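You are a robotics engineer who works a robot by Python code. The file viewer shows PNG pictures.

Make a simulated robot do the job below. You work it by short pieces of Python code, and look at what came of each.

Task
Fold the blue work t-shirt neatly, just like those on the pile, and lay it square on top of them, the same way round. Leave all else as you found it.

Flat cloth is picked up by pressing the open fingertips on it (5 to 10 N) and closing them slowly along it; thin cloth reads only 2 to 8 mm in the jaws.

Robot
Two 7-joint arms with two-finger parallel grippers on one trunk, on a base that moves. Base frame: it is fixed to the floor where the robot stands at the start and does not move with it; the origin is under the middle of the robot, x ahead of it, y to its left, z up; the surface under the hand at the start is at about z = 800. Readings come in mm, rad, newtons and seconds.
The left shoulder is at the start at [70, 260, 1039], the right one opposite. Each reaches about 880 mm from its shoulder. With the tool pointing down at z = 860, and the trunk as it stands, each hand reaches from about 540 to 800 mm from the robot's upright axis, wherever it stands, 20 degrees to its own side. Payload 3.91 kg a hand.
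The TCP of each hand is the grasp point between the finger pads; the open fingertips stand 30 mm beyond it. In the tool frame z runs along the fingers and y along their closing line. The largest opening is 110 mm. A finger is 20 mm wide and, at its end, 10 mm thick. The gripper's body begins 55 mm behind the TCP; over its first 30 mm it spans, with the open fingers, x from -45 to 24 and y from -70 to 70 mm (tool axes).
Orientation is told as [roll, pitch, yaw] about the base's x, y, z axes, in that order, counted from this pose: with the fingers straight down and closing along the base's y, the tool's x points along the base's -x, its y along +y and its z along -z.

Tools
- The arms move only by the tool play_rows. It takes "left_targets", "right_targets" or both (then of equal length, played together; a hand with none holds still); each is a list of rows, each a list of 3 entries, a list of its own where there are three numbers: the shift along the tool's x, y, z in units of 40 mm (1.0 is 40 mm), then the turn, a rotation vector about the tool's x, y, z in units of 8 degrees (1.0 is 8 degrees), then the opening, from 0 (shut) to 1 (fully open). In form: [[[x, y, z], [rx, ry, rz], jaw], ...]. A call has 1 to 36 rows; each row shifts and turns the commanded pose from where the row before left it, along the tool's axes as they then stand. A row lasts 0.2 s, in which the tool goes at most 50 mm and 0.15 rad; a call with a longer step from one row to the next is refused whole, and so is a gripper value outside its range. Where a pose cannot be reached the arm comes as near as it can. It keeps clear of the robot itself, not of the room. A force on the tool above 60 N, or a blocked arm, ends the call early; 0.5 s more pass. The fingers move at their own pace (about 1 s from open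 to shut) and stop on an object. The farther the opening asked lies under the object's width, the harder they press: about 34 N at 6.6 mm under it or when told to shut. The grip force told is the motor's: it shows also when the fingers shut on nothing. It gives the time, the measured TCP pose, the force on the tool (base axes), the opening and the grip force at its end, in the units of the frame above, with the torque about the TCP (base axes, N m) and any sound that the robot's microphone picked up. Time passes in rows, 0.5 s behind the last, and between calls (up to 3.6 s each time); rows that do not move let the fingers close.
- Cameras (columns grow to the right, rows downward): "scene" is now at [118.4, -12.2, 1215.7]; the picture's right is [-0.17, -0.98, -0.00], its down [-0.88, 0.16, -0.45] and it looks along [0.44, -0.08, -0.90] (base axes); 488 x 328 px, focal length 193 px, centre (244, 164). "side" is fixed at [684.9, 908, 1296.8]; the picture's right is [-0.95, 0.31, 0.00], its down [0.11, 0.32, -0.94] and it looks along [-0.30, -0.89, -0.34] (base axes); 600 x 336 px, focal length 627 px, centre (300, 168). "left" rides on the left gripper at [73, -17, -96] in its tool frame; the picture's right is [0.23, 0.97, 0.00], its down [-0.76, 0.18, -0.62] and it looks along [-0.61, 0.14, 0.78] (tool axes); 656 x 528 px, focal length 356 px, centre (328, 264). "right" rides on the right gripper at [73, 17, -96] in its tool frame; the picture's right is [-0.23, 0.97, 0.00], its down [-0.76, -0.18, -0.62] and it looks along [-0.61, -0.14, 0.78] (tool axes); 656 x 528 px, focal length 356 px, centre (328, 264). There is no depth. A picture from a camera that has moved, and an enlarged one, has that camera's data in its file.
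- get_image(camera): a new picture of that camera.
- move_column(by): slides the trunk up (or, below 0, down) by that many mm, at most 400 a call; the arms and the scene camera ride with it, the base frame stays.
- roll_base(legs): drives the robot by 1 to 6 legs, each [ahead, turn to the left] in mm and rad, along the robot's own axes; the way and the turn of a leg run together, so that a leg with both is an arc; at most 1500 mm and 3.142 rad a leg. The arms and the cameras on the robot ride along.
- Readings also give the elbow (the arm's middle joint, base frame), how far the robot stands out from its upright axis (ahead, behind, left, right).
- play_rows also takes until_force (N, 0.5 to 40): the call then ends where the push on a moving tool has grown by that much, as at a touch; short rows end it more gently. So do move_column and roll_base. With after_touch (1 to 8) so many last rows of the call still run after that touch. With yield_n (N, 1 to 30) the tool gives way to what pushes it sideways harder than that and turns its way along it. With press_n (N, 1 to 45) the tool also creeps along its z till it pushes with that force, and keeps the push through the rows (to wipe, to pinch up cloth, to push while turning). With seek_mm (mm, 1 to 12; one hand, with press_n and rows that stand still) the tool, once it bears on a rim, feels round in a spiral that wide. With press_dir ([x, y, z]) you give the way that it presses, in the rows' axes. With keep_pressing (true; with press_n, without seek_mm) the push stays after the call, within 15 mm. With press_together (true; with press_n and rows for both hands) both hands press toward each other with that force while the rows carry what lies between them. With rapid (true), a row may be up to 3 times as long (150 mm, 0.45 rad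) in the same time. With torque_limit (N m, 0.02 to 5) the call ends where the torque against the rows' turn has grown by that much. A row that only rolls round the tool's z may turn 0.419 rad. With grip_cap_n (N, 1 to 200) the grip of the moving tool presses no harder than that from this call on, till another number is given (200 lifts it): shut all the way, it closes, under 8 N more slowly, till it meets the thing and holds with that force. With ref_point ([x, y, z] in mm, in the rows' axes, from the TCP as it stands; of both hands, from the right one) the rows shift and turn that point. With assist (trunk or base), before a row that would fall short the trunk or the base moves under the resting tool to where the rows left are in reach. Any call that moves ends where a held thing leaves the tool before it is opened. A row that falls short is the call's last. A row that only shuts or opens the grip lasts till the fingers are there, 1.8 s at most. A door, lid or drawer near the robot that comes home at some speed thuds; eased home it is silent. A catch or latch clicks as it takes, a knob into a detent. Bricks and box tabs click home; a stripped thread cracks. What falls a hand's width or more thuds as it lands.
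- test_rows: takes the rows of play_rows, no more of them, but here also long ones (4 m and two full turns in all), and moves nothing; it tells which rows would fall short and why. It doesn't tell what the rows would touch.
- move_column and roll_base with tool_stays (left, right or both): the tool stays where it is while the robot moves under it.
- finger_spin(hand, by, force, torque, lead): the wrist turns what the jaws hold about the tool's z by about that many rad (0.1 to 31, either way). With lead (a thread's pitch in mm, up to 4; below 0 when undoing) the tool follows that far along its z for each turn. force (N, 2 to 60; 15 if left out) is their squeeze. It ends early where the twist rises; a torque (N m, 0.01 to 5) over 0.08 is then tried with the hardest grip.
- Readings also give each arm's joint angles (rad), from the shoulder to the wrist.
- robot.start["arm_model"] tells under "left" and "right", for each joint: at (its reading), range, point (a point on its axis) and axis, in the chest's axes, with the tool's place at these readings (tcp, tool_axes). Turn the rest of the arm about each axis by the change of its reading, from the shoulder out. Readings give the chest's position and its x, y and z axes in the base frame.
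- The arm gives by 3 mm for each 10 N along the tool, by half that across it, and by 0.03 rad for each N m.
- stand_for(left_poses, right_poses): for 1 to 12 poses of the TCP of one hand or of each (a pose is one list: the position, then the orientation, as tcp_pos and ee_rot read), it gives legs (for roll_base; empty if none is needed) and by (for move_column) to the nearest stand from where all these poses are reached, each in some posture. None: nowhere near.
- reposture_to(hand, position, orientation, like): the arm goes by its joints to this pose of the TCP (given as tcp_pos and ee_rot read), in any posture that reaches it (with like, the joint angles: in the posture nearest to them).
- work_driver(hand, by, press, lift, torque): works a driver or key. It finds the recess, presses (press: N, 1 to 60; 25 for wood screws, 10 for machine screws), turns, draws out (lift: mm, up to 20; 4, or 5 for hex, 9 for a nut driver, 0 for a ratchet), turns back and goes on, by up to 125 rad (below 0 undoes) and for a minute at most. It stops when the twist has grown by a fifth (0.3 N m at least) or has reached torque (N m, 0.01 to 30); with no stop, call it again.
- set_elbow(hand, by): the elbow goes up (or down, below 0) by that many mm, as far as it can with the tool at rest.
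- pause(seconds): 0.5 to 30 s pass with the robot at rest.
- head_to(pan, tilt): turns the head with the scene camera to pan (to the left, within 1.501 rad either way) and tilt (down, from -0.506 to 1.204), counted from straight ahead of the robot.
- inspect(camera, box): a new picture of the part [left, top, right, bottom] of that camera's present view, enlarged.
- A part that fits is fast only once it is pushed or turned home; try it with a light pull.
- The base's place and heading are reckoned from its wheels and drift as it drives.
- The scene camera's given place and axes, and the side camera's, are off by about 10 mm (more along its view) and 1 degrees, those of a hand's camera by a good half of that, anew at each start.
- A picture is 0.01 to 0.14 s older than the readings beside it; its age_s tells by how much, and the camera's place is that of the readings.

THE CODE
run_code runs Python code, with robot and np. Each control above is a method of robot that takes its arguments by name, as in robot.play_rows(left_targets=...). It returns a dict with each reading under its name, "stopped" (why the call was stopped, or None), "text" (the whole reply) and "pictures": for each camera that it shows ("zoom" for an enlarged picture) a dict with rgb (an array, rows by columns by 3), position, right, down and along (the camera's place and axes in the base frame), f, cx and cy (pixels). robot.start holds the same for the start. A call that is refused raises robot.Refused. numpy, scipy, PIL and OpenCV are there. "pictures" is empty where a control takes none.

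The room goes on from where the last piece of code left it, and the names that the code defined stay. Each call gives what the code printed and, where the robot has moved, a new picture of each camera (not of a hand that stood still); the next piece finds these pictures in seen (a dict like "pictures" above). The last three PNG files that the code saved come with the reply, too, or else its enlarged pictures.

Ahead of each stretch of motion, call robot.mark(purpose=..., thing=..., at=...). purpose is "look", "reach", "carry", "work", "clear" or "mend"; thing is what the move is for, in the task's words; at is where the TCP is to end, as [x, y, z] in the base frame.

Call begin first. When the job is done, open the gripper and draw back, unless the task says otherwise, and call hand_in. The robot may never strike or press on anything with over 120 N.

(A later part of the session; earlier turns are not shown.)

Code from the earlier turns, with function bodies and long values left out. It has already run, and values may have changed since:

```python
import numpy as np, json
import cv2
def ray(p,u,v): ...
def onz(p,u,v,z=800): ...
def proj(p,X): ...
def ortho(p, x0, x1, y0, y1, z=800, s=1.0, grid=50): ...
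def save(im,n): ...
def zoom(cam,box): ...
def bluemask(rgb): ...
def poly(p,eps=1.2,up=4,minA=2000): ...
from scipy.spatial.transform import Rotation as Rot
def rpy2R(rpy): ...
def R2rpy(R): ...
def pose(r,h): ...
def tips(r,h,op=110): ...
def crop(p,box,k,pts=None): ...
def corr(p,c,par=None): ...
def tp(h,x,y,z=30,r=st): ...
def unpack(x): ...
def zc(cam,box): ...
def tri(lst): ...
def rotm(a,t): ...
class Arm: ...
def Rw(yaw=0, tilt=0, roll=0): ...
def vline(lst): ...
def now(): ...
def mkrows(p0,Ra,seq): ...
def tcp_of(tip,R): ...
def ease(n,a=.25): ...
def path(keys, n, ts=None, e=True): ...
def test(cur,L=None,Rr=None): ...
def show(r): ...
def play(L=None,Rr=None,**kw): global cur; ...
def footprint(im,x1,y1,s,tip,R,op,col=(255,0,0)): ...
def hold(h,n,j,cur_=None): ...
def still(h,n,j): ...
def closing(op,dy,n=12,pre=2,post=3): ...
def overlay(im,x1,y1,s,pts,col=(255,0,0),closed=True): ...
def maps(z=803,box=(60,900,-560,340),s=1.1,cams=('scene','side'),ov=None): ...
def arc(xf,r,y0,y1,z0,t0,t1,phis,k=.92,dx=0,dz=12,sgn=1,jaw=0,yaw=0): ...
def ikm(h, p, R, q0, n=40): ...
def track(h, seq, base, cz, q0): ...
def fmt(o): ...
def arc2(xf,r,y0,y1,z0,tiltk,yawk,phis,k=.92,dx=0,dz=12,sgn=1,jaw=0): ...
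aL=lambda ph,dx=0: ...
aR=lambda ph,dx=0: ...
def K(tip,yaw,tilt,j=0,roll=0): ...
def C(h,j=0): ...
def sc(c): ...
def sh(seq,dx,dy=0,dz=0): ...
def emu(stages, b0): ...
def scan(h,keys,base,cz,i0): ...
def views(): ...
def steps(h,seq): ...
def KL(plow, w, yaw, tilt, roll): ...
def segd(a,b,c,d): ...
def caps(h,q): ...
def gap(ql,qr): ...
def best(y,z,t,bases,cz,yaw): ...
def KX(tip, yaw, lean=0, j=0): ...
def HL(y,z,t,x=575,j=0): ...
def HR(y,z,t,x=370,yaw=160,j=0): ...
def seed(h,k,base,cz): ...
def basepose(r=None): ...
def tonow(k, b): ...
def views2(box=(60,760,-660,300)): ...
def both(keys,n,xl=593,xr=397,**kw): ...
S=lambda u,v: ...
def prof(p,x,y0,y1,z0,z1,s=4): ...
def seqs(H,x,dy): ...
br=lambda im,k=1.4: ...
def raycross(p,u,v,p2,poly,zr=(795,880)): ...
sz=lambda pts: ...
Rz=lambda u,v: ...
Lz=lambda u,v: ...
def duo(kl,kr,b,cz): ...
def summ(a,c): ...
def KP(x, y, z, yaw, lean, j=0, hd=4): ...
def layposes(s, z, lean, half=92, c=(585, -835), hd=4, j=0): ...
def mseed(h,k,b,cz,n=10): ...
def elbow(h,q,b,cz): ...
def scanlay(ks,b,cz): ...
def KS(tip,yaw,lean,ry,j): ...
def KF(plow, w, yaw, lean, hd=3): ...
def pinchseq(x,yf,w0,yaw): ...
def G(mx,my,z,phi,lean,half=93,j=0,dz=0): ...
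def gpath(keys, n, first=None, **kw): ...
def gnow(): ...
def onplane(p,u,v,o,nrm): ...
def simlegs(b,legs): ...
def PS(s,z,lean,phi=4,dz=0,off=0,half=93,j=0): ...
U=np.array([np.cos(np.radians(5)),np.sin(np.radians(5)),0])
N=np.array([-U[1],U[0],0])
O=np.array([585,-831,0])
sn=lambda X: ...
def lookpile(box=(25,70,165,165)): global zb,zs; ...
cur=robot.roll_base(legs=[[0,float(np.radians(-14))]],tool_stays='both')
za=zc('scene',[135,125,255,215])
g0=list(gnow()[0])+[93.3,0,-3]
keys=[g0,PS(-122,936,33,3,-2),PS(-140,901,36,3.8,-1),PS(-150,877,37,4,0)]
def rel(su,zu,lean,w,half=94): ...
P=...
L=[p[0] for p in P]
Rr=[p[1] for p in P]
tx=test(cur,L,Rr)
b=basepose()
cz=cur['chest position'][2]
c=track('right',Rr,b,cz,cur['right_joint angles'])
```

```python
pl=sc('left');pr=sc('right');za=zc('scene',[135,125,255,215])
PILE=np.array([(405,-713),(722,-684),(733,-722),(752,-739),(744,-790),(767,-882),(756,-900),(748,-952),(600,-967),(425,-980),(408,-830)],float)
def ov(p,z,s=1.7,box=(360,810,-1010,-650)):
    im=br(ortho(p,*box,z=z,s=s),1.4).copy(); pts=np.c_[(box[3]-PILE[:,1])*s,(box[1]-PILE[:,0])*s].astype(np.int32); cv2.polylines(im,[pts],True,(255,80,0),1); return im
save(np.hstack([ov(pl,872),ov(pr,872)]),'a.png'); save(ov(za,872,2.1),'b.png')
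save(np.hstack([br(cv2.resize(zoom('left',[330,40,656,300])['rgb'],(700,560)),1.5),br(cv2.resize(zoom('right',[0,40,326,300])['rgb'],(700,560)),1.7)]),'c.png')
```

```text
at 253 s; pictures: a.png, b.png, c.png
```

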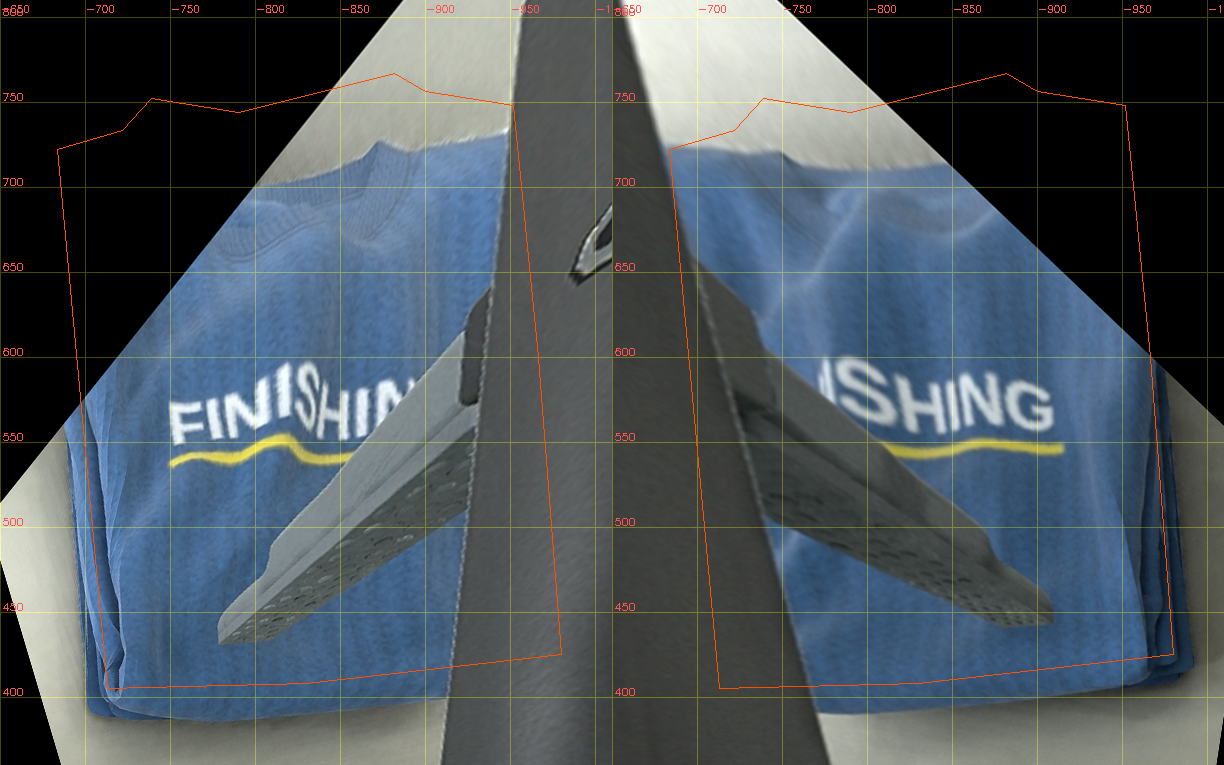

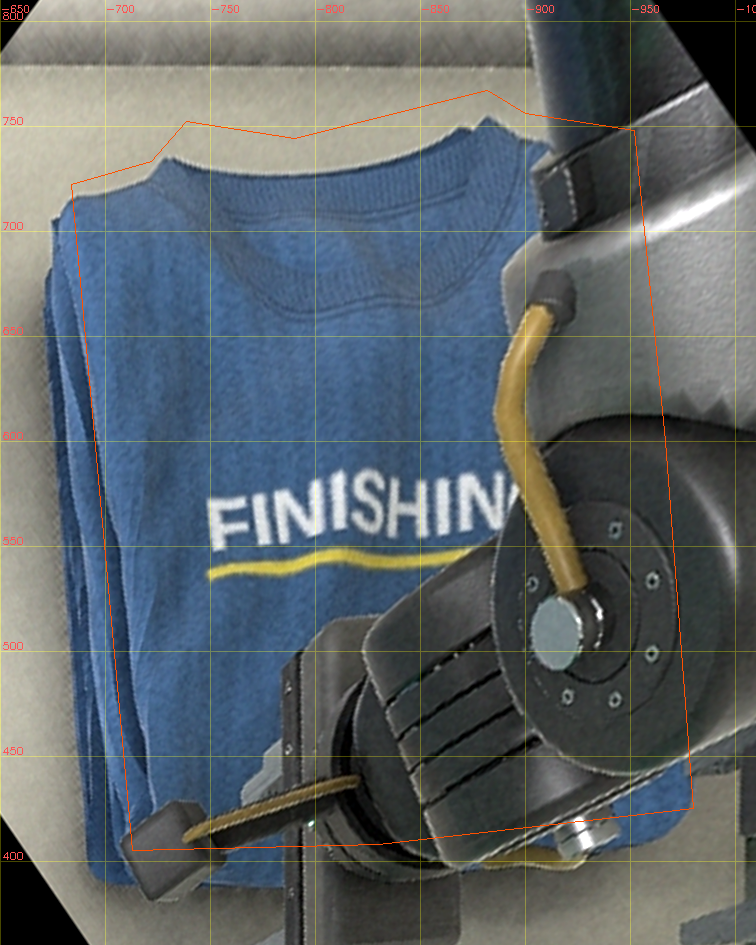

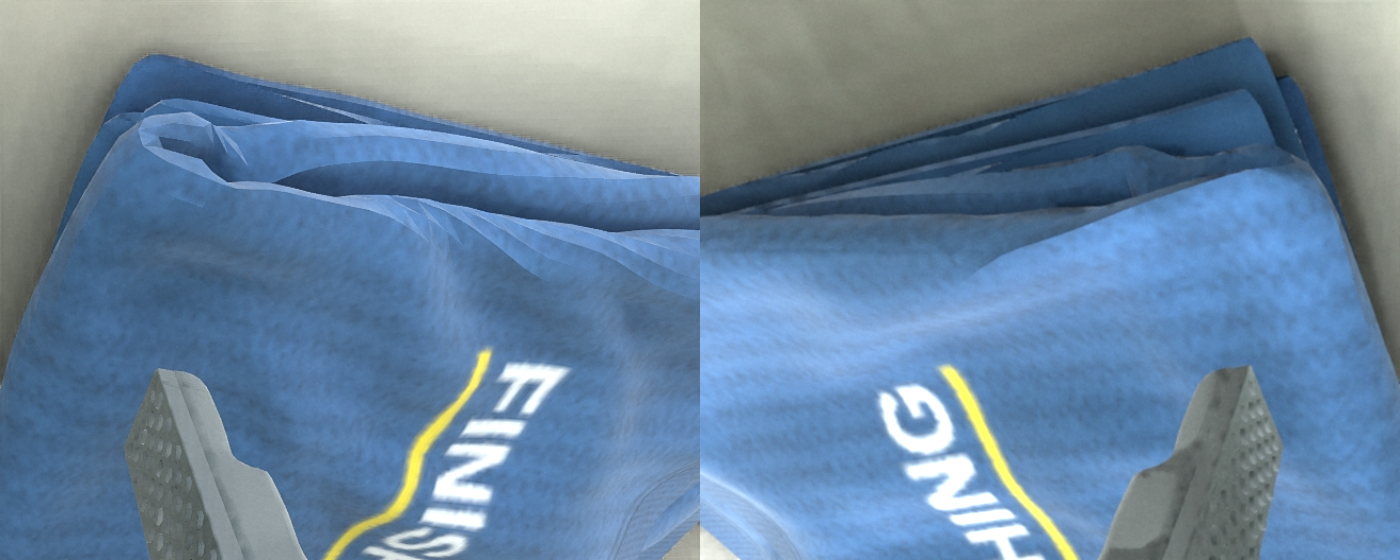

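```python
zs=zc('side',[45,75,225,176])
for nm,u_,v_,n_ in [('right ridge',810,131,-105),('right mid',500,160,-110),('right shoulder',240,197,-120),('left shoulder',340,325,115),('left mid',700,290,100),('left fold',1050,252,115),('mid ridge',600,215,20),('pile left top edge',700,395,134),('pile fold corner',1030,348,134),('table',700,522,140)]:
    print(nm,sn(onplane(zs,u_/2,v_/2,O+N*n_,N)))
# plane sweep between the two hand cameras and the scene camera
zl=zc('left',[300,60,656,346]);zr=zc('right',[0,80,380,386]);za=zc('scene',[135,125,255,215])
def hp(im): 
    g=im.astype(np.float32).mean(2); return cv2.GaussianBlur(g,(0,0),1.2)-cv2.GaussianBlur(g,(0,0),6)
box=(380,770,-990,-670);Z=np.arange(845,905,1.5);sc_=[]
for z in Z:
    A,B,Cc=[hp(ortho(p,*box,z=z,s=1,grid=0)) for p in (zl,zr,za)]
    f=lambda x:cv2.GaussianBlur(x,(0,0),9)
    ncc=lambda a,b_:f(a*b_)/np.sqrt(f(a*a)*f(b_*b_)+1e-3)
    sc_.append(np.maximum(ncc(A,B),0)+np.maximum(ncc(A,Cc),0)+np.maximum(ncc(B,Cc),0))
sc_=np.array(sc_);Hh=Z[sc_.argmax(0)];Q=sc_.max(0)
for r in range(20,390,30): print(box[1]-r,' '.join(f'{Hh[r,c]:4.0f}' if Q[r,c]>.55 else '   .' for c in range(30,310,20)))
print('    ',' '.join(f'{box[3]-c:4d}' for c in range(30,310,20)))
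```

```text
right ridge [-125. -105.  899.]
right mid [   9. -110.  896.]
right shoulder [ 117. -120.  887.]
left shoulder [103. 115. 887.]
left mid [-35. 100. 884.]
left fold [-173.  115.  890.]
mid ridge [-11.  20. 899.]
pile left top edge [-26. 134. 851.]
pile fold corner [-158.  134.  856.]
table [-21. 140. 801.]
750    .    .    .  856  857    .    .    .  846    .    .    .    .    .
720    .    .    .    .    .    .    .    .    .    .    .  848    .    .
690    .    .    .    .    .    .    .    .    .    .    .    .    .    .
660  846  845    .  882  869  850  851  863    .  863  858    .    .    .
630  864  887  876  875    .  888  896  888    .  850  872    .    .    .
600  874  898  904  872  890  887  888  884  881  874  845  860    .    .
570  875  875  870  872  876  893  893  880  874  881    .  856  851    .
540  876  876  898  875  875  876  875  872  878  893    .  856  850    .
510  876  876  875  876    .  902    .    .    .    .  866  846  846    .
480  876  876  852  881    .    .    .  892  868    .    .    .  845  845
450  868  878  878    .  875  876    .    .    .    .  863  869    .    .
420  860  876    .    .    .  850    .  874  874    .    .    .  854  854
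390  863  863    .  850    .    .    .    .    .    .  845    .  858  858
     -700 -720 -740 -760 -780 -800 -820 -840 -860 -880 -900 -920 -940 -960
at 253 s; pictures: 500_zoom.png, 501_zoom.png, 502_zoom.png
```

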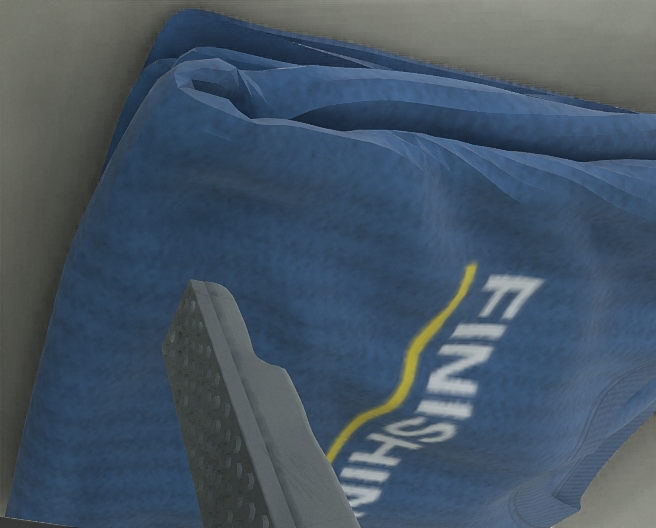

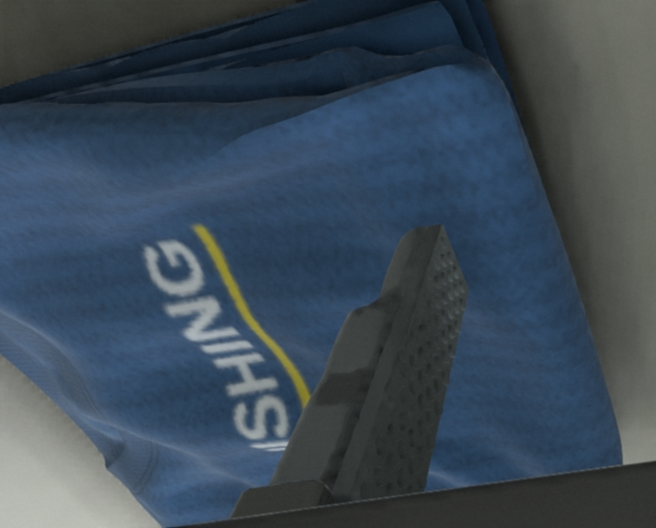

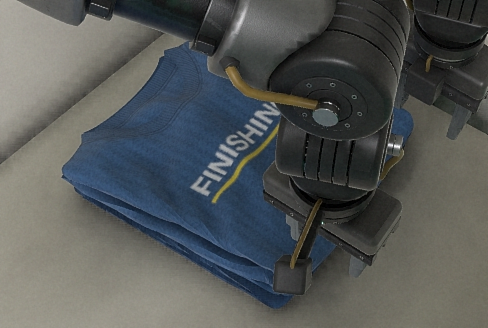

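```python
b=basepose()
for sm in (-65,-45,-25):
  for cz in (1353,1280,1220):
    P=[G(*PS(s_,z,3,5,0,-3,h_,110)) for s_,z,h_ in [(-150,930,95),(sm,910,97),(sm,868,105)]]
    a=track('left',[p[0] for p in P],b,cz,cur['left_joint angles']);c=track('right',[p[1] for p in P],b,cz,cur['right_joint angles'])
    print(sm,cz,summ(a,c),[int(elbow('right',x[2],b,cz)[1]) for x in c])
```

```text
-65 1353 L  0.425  0.435  0.445 | R  0.102   X      X    | gap 37 [-852, -796, -792]
-65 1280 L  0.397  0.415  0.425 | R  0.162   X      X    | gap 49 [-872, -806, -803]
-65 1220 L  0.357  0.405  0.405 | R  0.182   X      X    | gap 52 [-876, -809, -808]
-45 1353 L  0.425  0.435  0.455 | R  0.102   X      X    | gap 37 [-852, -788, -785]
-45 1280 L  0.397  0.405  0.425 | R  0.162   X      X    | gap 49 [-872, -799, -796]
-45 1220 L  0.357  0.395  0.405 | R  0.182   X      X    | gap 52 [-876, -802, -799]
-25 1353 L  0.425  0.435  0.455 | R  0.102   X      X    | gap 37 [-852, -781, -780]
-25 1280 L  0.397  0.405  0.425 | R  0.162   X      X    | gap 49 [-872, -791, -789]
-25 1220 L  0.357  0.385  0.405 | R  0.182   X      X    | gap 52 [-876, -794, -797]
at 253 s; pictures: none, as the robot has not moved
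```

```python
def LS(s,n_,z,yaw=0,lean=3,j=110):
    X=O+U*s+N*n_; return KP(X[0],X[1],z,-90,lean,j,5+yaw)
cz=cur['chest position'][2]
L=path([C('left',56),LS(-150,45,945,0,7,80),LS(-60,-45,935,0,4,105),LS(-28,-92,915,0,3,110)],14,ts=[0,.3,.7,1])
Rr=path([C('right',58),KP(320,-925,985,88,10,75,4),KP(275,-895,1020,84,12,90,4)],14)
a=track('left',L+[LS(-28,-102,870),LS(-28,-113,868,-2)],b,cz,cur['left_joint angles']);c=track('right',Rr+Rr[-1:]*2,b,cz,cur['right_joint angles'])
print(fmt(a));print(fmt(c));print([int(gap(x[2],y[2])) for x,y in zip(a,c)],[int(elbow('right',x[2],b,cz)[1]) for x in c])
print(steps('left',L),steps('right',Rr)); tx=test(cur,L+[LS(-28,-102,870),LS(-28,-113,868,-2)],Rr+Rr[-1:]*2); print(tx)
if tx.startswith('every') and min(gap(x[2],y[2]) for x,y in zip(a,c))>15 and min(elbow('right',x[2],b,cz)[1] for x in c)>-985:
    robot.mark(purpose='reach',thing='folded blue work t-shirt (smooth the puffed edge)',at=[563,-925,945])
    play(L,Rr); lookpile((45,75,225,176))
```

```text
0.267  0.307  0.367  0.385  0.395  0.395  0.395  0.385  0.342  0.262  0.043 -0.243 -0.393 -0.473   X      X   
 0.502  0.515  0.515  0.515  0.515  0.515  0.515  0.515  0.515  0.515  0.515  0.525  0.525  0.525  0.525  0.525
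[66, 62, 59, 59, 58, 55, 59, 73, 93, 112, 104, 104, 114, 117, 128, 124] [-964, -968, -974, -981, -986, -990, -994, -997, -1000, -1003, -1005, -1006, -1007, -1007, -1007, -1007]
[3.0724e+01 1.2000e-02] [13.74   0.014]
left hand would fall short: row 12, 13, 14, 15, 16 (row 12: joint 3 at its end (1 is at the shoulder); short by 13.0 mm and 0.0 rad; the last pose is in reach with the trunk moved by -100.0 mm; with assist the robot looks for a place from which the rows are in reach)
at 253 s; pictures: scene, side
```

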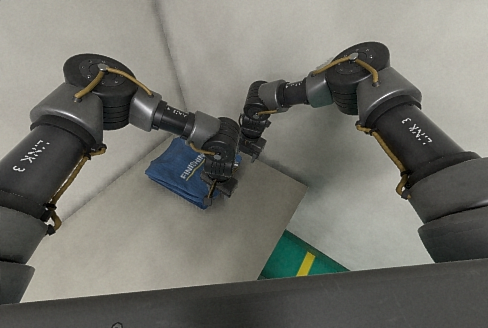

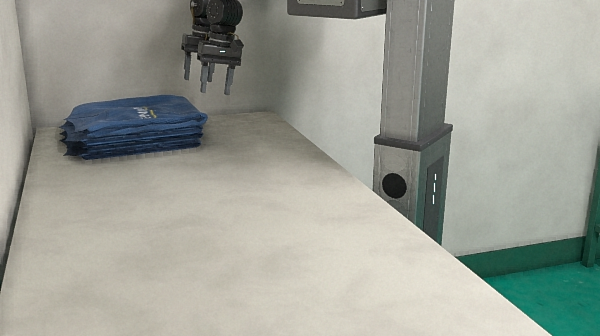

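```python
def LS(s,n_,z,yaw=0,lean=3,tilt=0,j=110):
    X=O+U*s+N*n_; R=Rot.from_euler('z',5+yaw,degrees=True).as_matrix()@Rot.from_euler('y',-lean,degrees=True).as_matrix()@Rw(-90,tilt)
    return (tcp_of([X[0],X[1],z],R),R,j)
for tl in (15,25,32):
    L=path([C('left',56),LS(-150,45,945,0,7,tl*.3,80),LS(-60,-45,935,0,4,tl*.8,105),LS(-28,-92,915,0,3,tl,110)],14,ts=[0,.3,.7,1])
    Rr=path([C('right',58),KP(352,-930,985,90,8,75,4),KP(335,-915,1020,90,6,90,4)],14)
    ex=[LS(-28,-102,870,0,3,tl),LS(-28,-113,868,-2,3,tl)]
    a=track('left',L+ex,b,cz,cur['left_joint angles']);c=track('right',Rr+Rr[-1:]*2,b,cz,cur['right_joint angles'])
    print(tl);print(fmt(a));print(fmt(c));print([int(gap(x[2],y[2])) for x,y in zip(a,c)],[int(elbow('right',x[2],b,cz)[1]) for x in c])
    print(steps('left',L),steps('right',Rr),test(cur,L+ex,Rr+Rr[-1:]*2)[:200])
```

```text
15
 0.267  0.297  0.347  0.405  0.425  0.445  0.465  0.485  0.505  0.515  0.512  0.482  0.462  0.452  0.312  0.193
 0.502  0.505  0.505  0.505  0.505  0.505  0.495  0.495  0.495  0.485  0.485  0.485  0.485  0.485  0.485  0.485
[66, 64, 62, 62, 63, 56, 55, 58, 65, 76, 84, 90, 93, 94, 78, 64] [-962, -964, -967, -969, -971, -972, -973, -973, -973, -973, -972, -972, -971, -971, -971, -971]
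[30.105  0.031] [1.0016e+01 6.0000e-03] every row is in reach
25
 0.257  0.287  0.347  0.405  0.435  0.465  0.505  0.545  0.585  0.615  0.635  0.642  0.632  0.632  0.562  0.512
 0.502  0.505  0.505  0.505  0.505  0.505  0.495  0.495  0.495  0.485  0.485  0.485  0.485  0.485  0.485  0.485
[67, 66, 67, 71, 70, 65, 66, 67, 73, 83, 95, 101, 103, 105, 110, 111] [-962, -964, -967, -969, -971, -972, -973, -973, -973, -973, -972, -972, -971, -971, -971, -971]
[29.739  0.049] [1.0016e+01 6.0000e-03] every row is in reach
32
 0.257  0.287  0.337  0.407  0.445  0.485  0.535  0.585  0.635  0.685  0.725  0.732  0.732  0.732  0.662  0.622
 0.502  0.505  0.505  0.505  0.505  0.505  0.495  0.495  0.495  0.485  0.485  0.485  0.485  0.485  0.485  0.485
[68, 68, 71, 77, 75, 71, 73, 73, 80, 90, 101, 112, 115, 116, 122, 123] [-962, -964, -967, -969, -971, -972, -973, -973, -973, -973, -972, -972, -971, -971, -971, -971]
[29.512  0.062] [1.0016e+01 6.0000e-03] every row is in reach
at 253 s; pictures: scene, side
```

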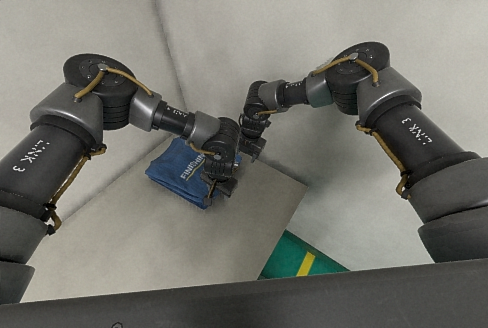

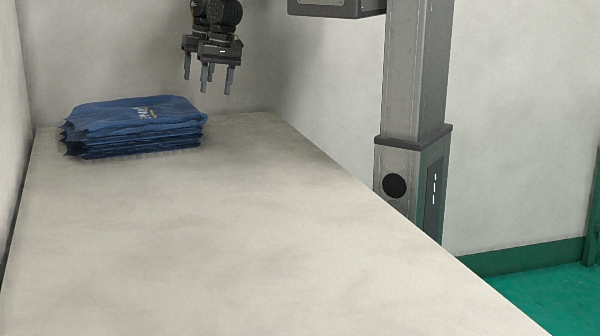

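```python
tl=20
L=path([C('left',56),LS(-150,45,945,0,7,tl*.3,80),LS(-60,-45,938,0,4,tl*.8,105),LS(-35,-92,920,0,3,tl,110)],14,ts=[0,.3,.7,1])
Rr=path([C('right',58),KP(352,-930,985,90,8,80,4),KP(335,-915,1020,90,6,110,4)],14)
tx=test(cur,L,Rr); print(tx)
if tx.startswith('every'):
    robot.mark(purpose='reach',thing='folded blue work t-shirt (smooth the puffed edge)',at=[556,-915,948])
    play(L,Rr); lookpile((45,75,225,176))
    pl=sc('left');pr=sc('right'); save(np.hstack([ov(pl,880),ov(pr,880)]),'a.png')
```

```text
every row is in reach
t 256.4 stopped None base [39.8, -446.5, -0.886] chest [41.3, -445.0, 1354.0]
left tip [ 558.  -925.1  919.8] tcp_pos=[555.6, -915.0, 947.9] ee_rot=[0.058, -0.349, -1.505] contact_force=[0.0, -0.3, 0.3] opening=109.5 grasp_force=0.0 q [1.503, 0.108, -2.164, 1.023, -0.71, 0.044, 2.012] elbow [537.0, -618.0, 1311.0]
right tip [ 335.  -915.2 1020.4] tcp_pos=[331.8, -915.5, 1050.2] ee_rot=[-0.108, -0.004, 1.641] contact_force=[0.3, 0.2, 0.2] opening=108.7 grasp_force=0.0 q [1.77, 0.154, -2.075, 1.59, -0.995, 0.14, 0.49] elbow [95.0, -973.0, 1414.0]
  > left joints allow a turn about the tool's z of: [5.236, -4.014]
  > right joints allow a turn about the tool's z of: [2.618, -3.665]
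at 256 s; pictures: scene, right, left, side, c.png, b.png, a.png
```

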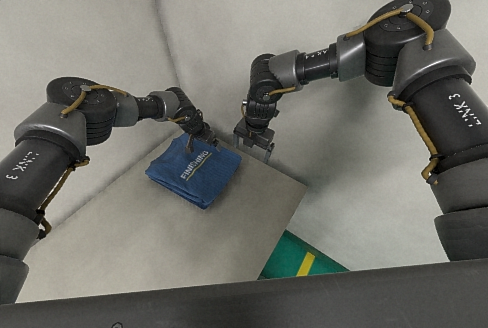

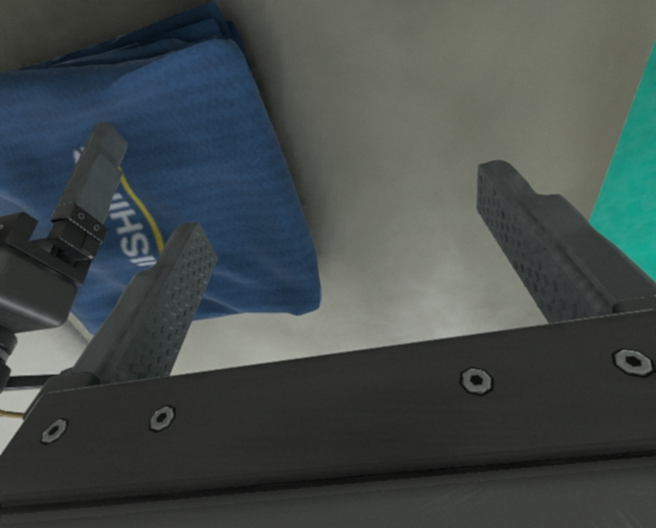

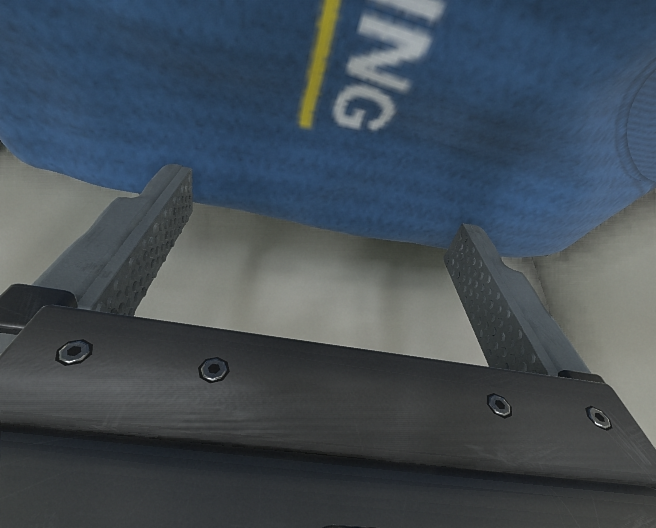

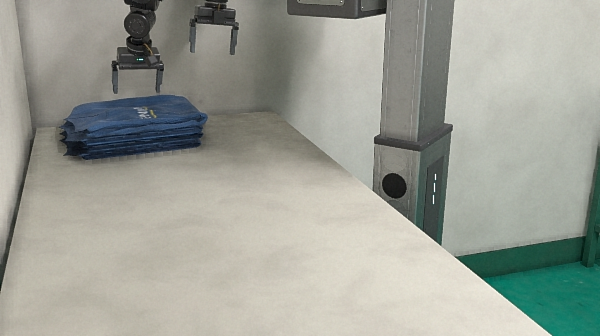

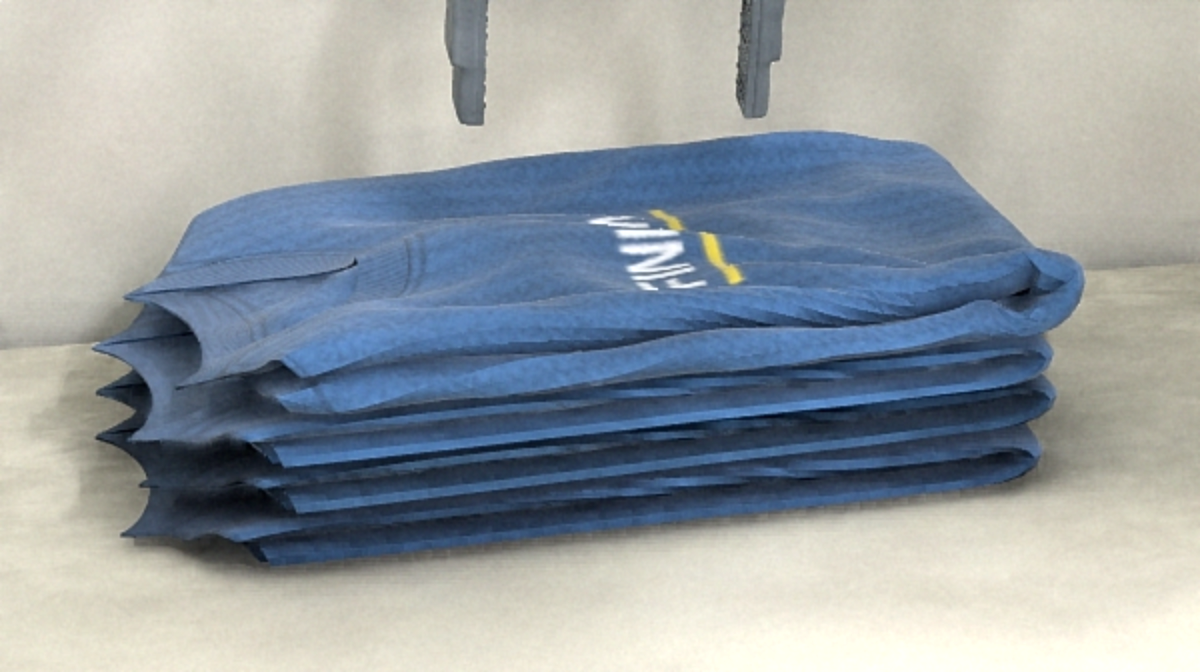

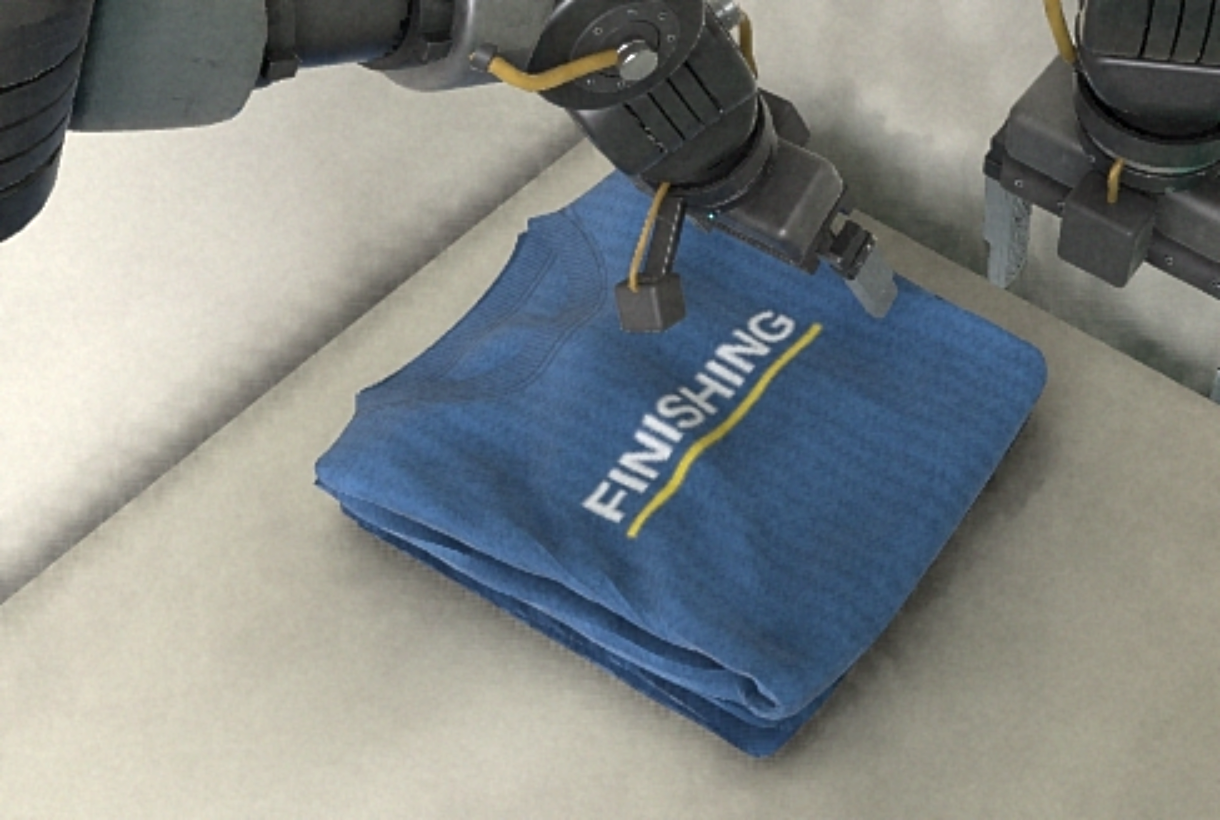

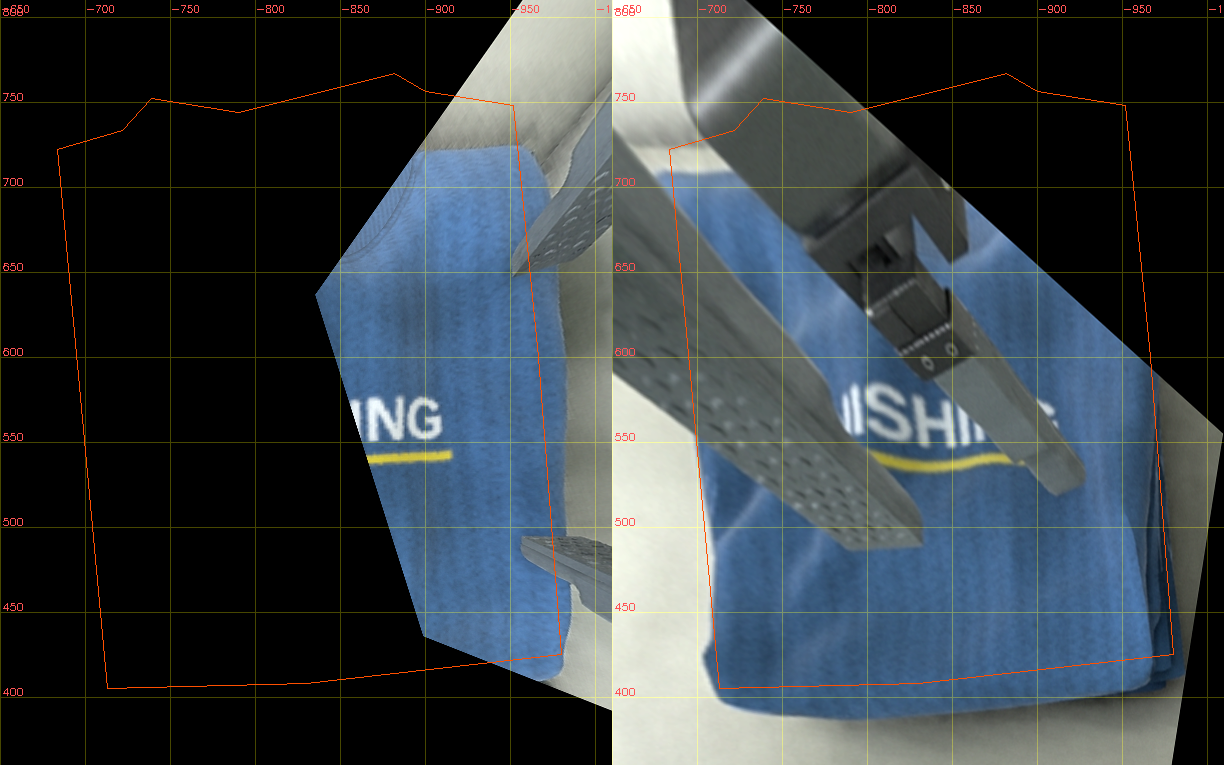

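```python
D=[LS(s_,n_,z,0,3,tl) for s_,n_,z in [(-42,-97,911),(-48,-102,901),(-50,-105,892),(-50,-107,884),(-50,-109,878),(-50,-110,874),(-50,-111,870),(-50,-112,866)]]
A=[LS(s_,n_,z,yw,3,tl) for s_,n_,z,yw in [(-49,-115,866,-1),(-48,-118,866,-2),(-48,-118,866,-2),(-48,-118,878,-2),(-46,-112,900,-1),(-42,-100,918,0)]]
tx=test(cur,D+A); print(tx)
if tx.startswith('every'):
    robot.mark(purpose='work',thing='folded blue work t-shirt (smooth the puffed edge)',at=[543,-938,898])
    play(D+A,until_force=3,after_touch=len(A)); lookpile((45,75,225,176))
    pl=sc('left');pr=sc('right'); save(np.hstack([ov(pl,880),ov(pr,880)]),'a.png')
```

```text
every row is in reach
t 261.1 stopped None base [39.8, -446.5, -0.886] chest [41.5, -444.7, 1353.9]
left tip [ 552.  -932.6  927.2] tcp_pos=[549.6, -922.4, 955.3] ee_rot=[0.056, -0.353, -1.499] contact_force=[-0.4, -0.2, 0.2] opening=109.5 grasp_force=0.1 q [1.494, 0.098, -2.108, 1.0, -0.756, 0.028, 1.988] elbow [533.0, -621.0, 1309.0]
right tip [ 335.1 -914.9 1020.4] tcp_pos=[331.9, -915.2, 1050.2] ee_rot=[-0.108, -0.004, 1.641] contact_force=[0.3, 0.1, 0.3] opening=108.7 grasp_force=0.0 q [1.77, 0.154, -2.075, 1.59, -0.995, 0.14, 0.49] elbow [95.0, -973.0, 1414.0]
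  > left joints allow a turn about the tool's z of: [5.236, -3.84]
  > a touch in row 8; it went on from row 9
at 261 s; pictures: scene, left, side, c.png, b.png, a.png
```

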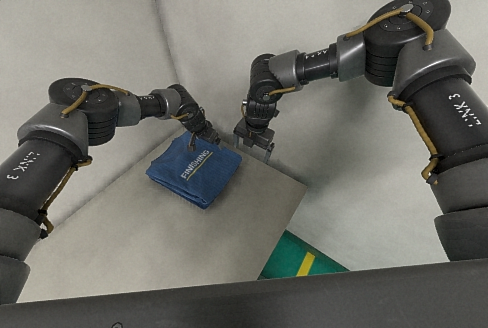

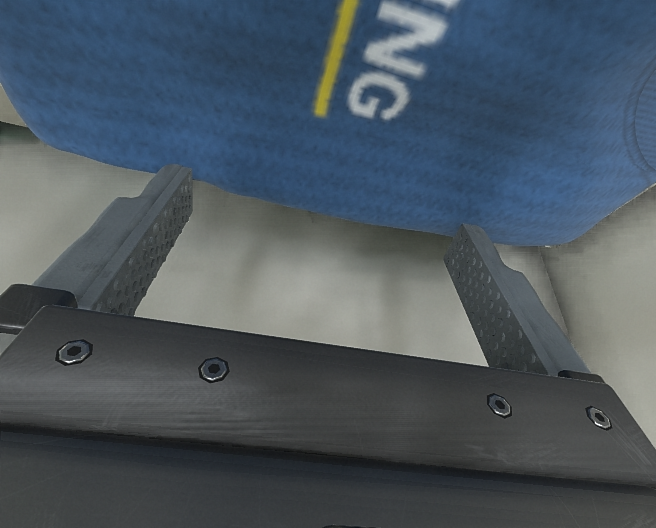

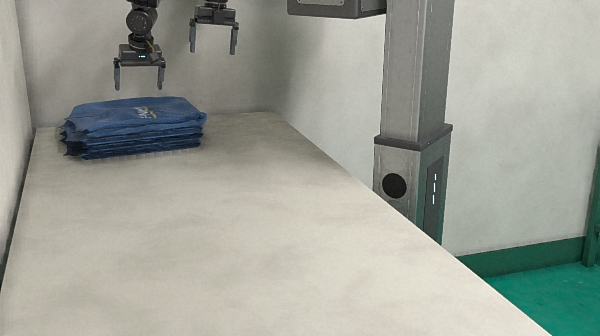

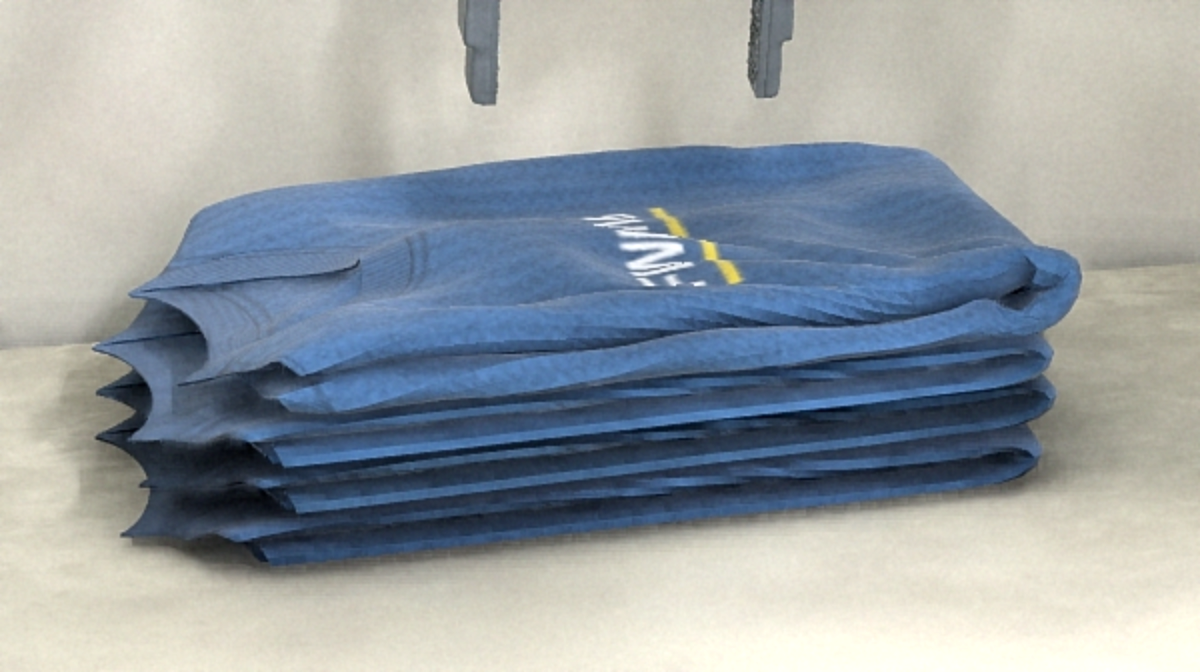

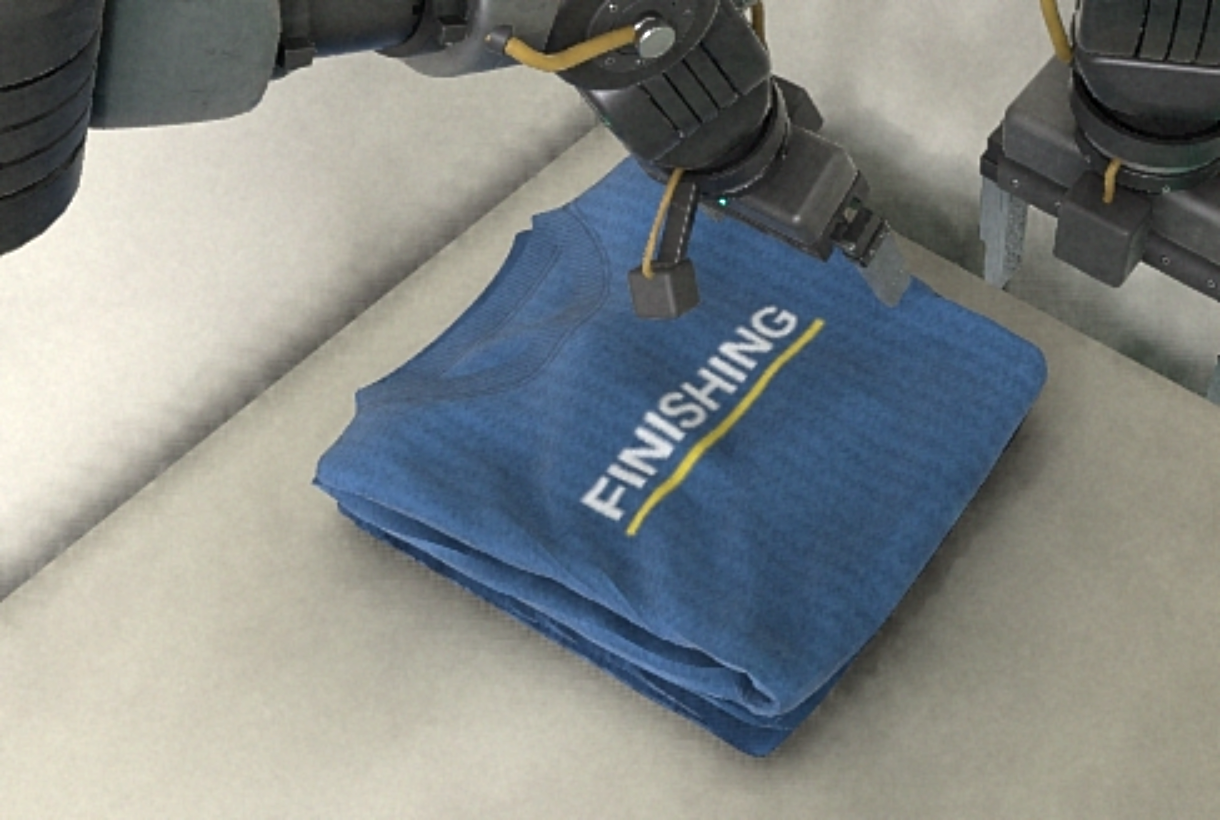

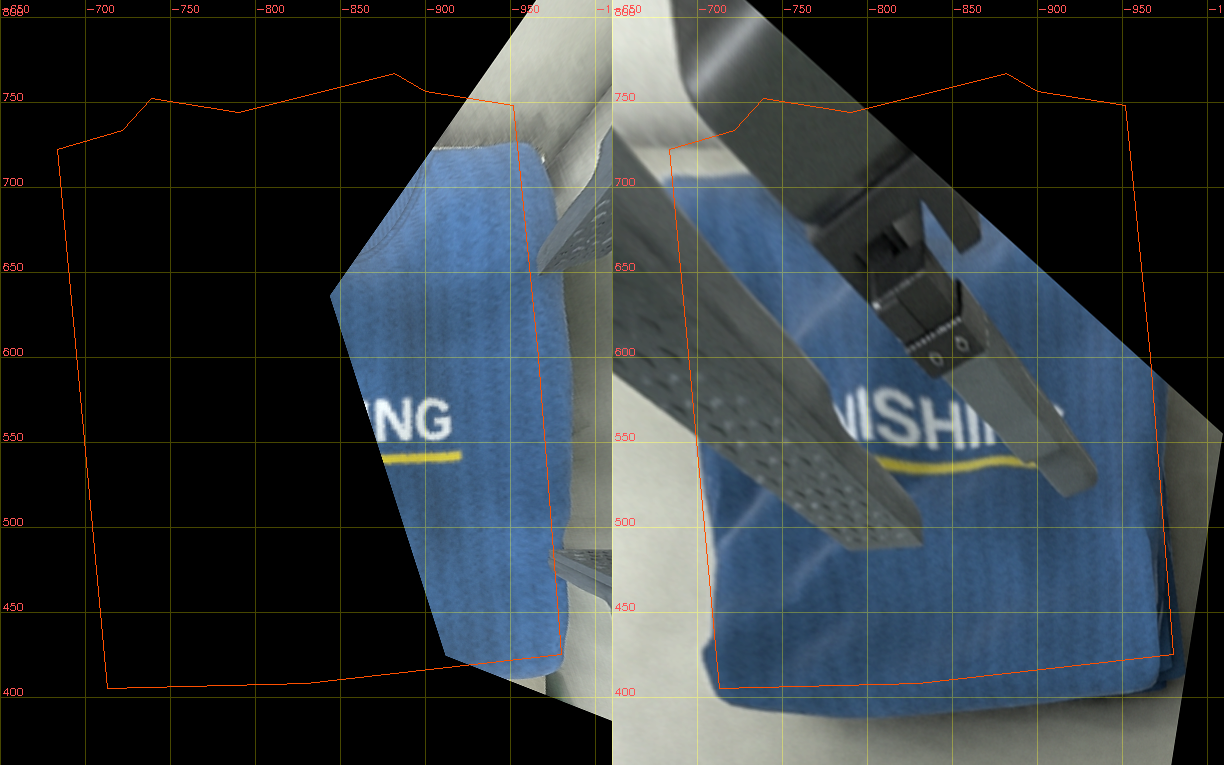

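```python
def LN(s,n_,z,lean=15,j=110):
    X=O+U*s+N*n_; return KP(X[0],X[1],z,-180,lean,j,5)
km=LS(10,-45,935,-45,9,9)
L=path([C('left',110),km,LN(52,0,912),LN(56,0,893)],17,ts=[0,.42,.85,1])
a=track('left',L+[LN(56,0,875),LN(74,0,875)],basepose(),cur['chest position'][2],cur['left_joint angles']); print(fmt(a))
print(steps('left',L)); tx=test(cur,L+[LN(56,0,875),LN(74,0,875)]); print(tx)
if tx.startswith('every') and steps('left',L)[1]<.15:
    robot.mark(purpose='reach',thing='folded blue work t-shirt (square it on the pile)',at=[633,-827,905])
    play(L)
    play([LN(56,0,z) for z in (888,884,880,876,872,868,864)],until_force=3); lookpile((45,75,225,176))
```

```text
0.542  0.552  0.572  0.585  0.575  0.565  0.545  0.515  0.485  0.455  0.425  0.395  0.375  0.375  0.375  0.375  0.375  0.395  0.395
[12.95   0.145]
every row is in reach
t 264.8 stopped None base [39.8, -446.5, -0.886] chest [41.4, -445.1, 1354.2]
left tip [ 640.9 -826.3  892.5] tcp_pos=[633.2, -827.1, 921.5] ee_rot=[-0.005, 0.26, -3.058] contact_force=[0.2, -0.2, -0.2] opening=109.5 grasp_force=0.0 q [1.45, 0.047, -2.264, 0.773, -1.04, 0.133, 0.274] elbow [518.0, -630.0, 1289.0]
right tip [ 335.  -915.3 1020.2] tcp_pos=[331.8, -915.6, 1050.0] ee_rot=[-0.108, -0.004, 1.641] contact_force=[0.3, -0.3, 0.4] opening=108.7 grasp_force=0.1 q [1.768, 0.152, -2.075, 1.59, -0.995, 0.14, 0.49] elbow [95.0, -973.0, 1414.0]
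  > left joints allow a turn about the tool's z of: [3.491, -6.283]
t 266.9 stopped stopped in row 7 (left hand): the force on the tool changed by as much as was asked; the commanded pose now lies on the row's line, as far along as the tool got base [39.8, -446.5, -0.886] chest [41.3, -445.2, 1354.3]
left tip [ 640.9 -826.6  870.2] tcp_pos=[633.2, -827.4, 899.2] ee_rot=[-0.005, 0.262, -3.058] contact_force=[-0.2, 0.5, 2.2] opening=109.2 grasp_force=0.1 q [1.377, 0.023, -2.213, 0.651, -1.049, 0.106, 0.192] elbow [506.0, -632.0, 1263.0]
right tip [ 335.  -915.3 1020.1] tcp_pos=[331.8, -915.6, 1049.9] ee_rot=[-0.108, -0.004, 1.641] contact_force=[0.3, -0.2, 0.4] opening=108.7 grasp_force=0.1 q [1.768, 0.152, -2.075, 1.59, -0.995, 0.14, 0.49] elbow [95.0, -973.0, 1414.0]
  > left joints allow a turn about the tool's z of: [3.491, -6.283]
  > stopped in row 7 (left hand): the force on the tool changed by as much as was asked; the commanded pose now lies on the row's line, as far along as the tool got
at 267 s; pictures: scene, left, side, c.png, b.png
```

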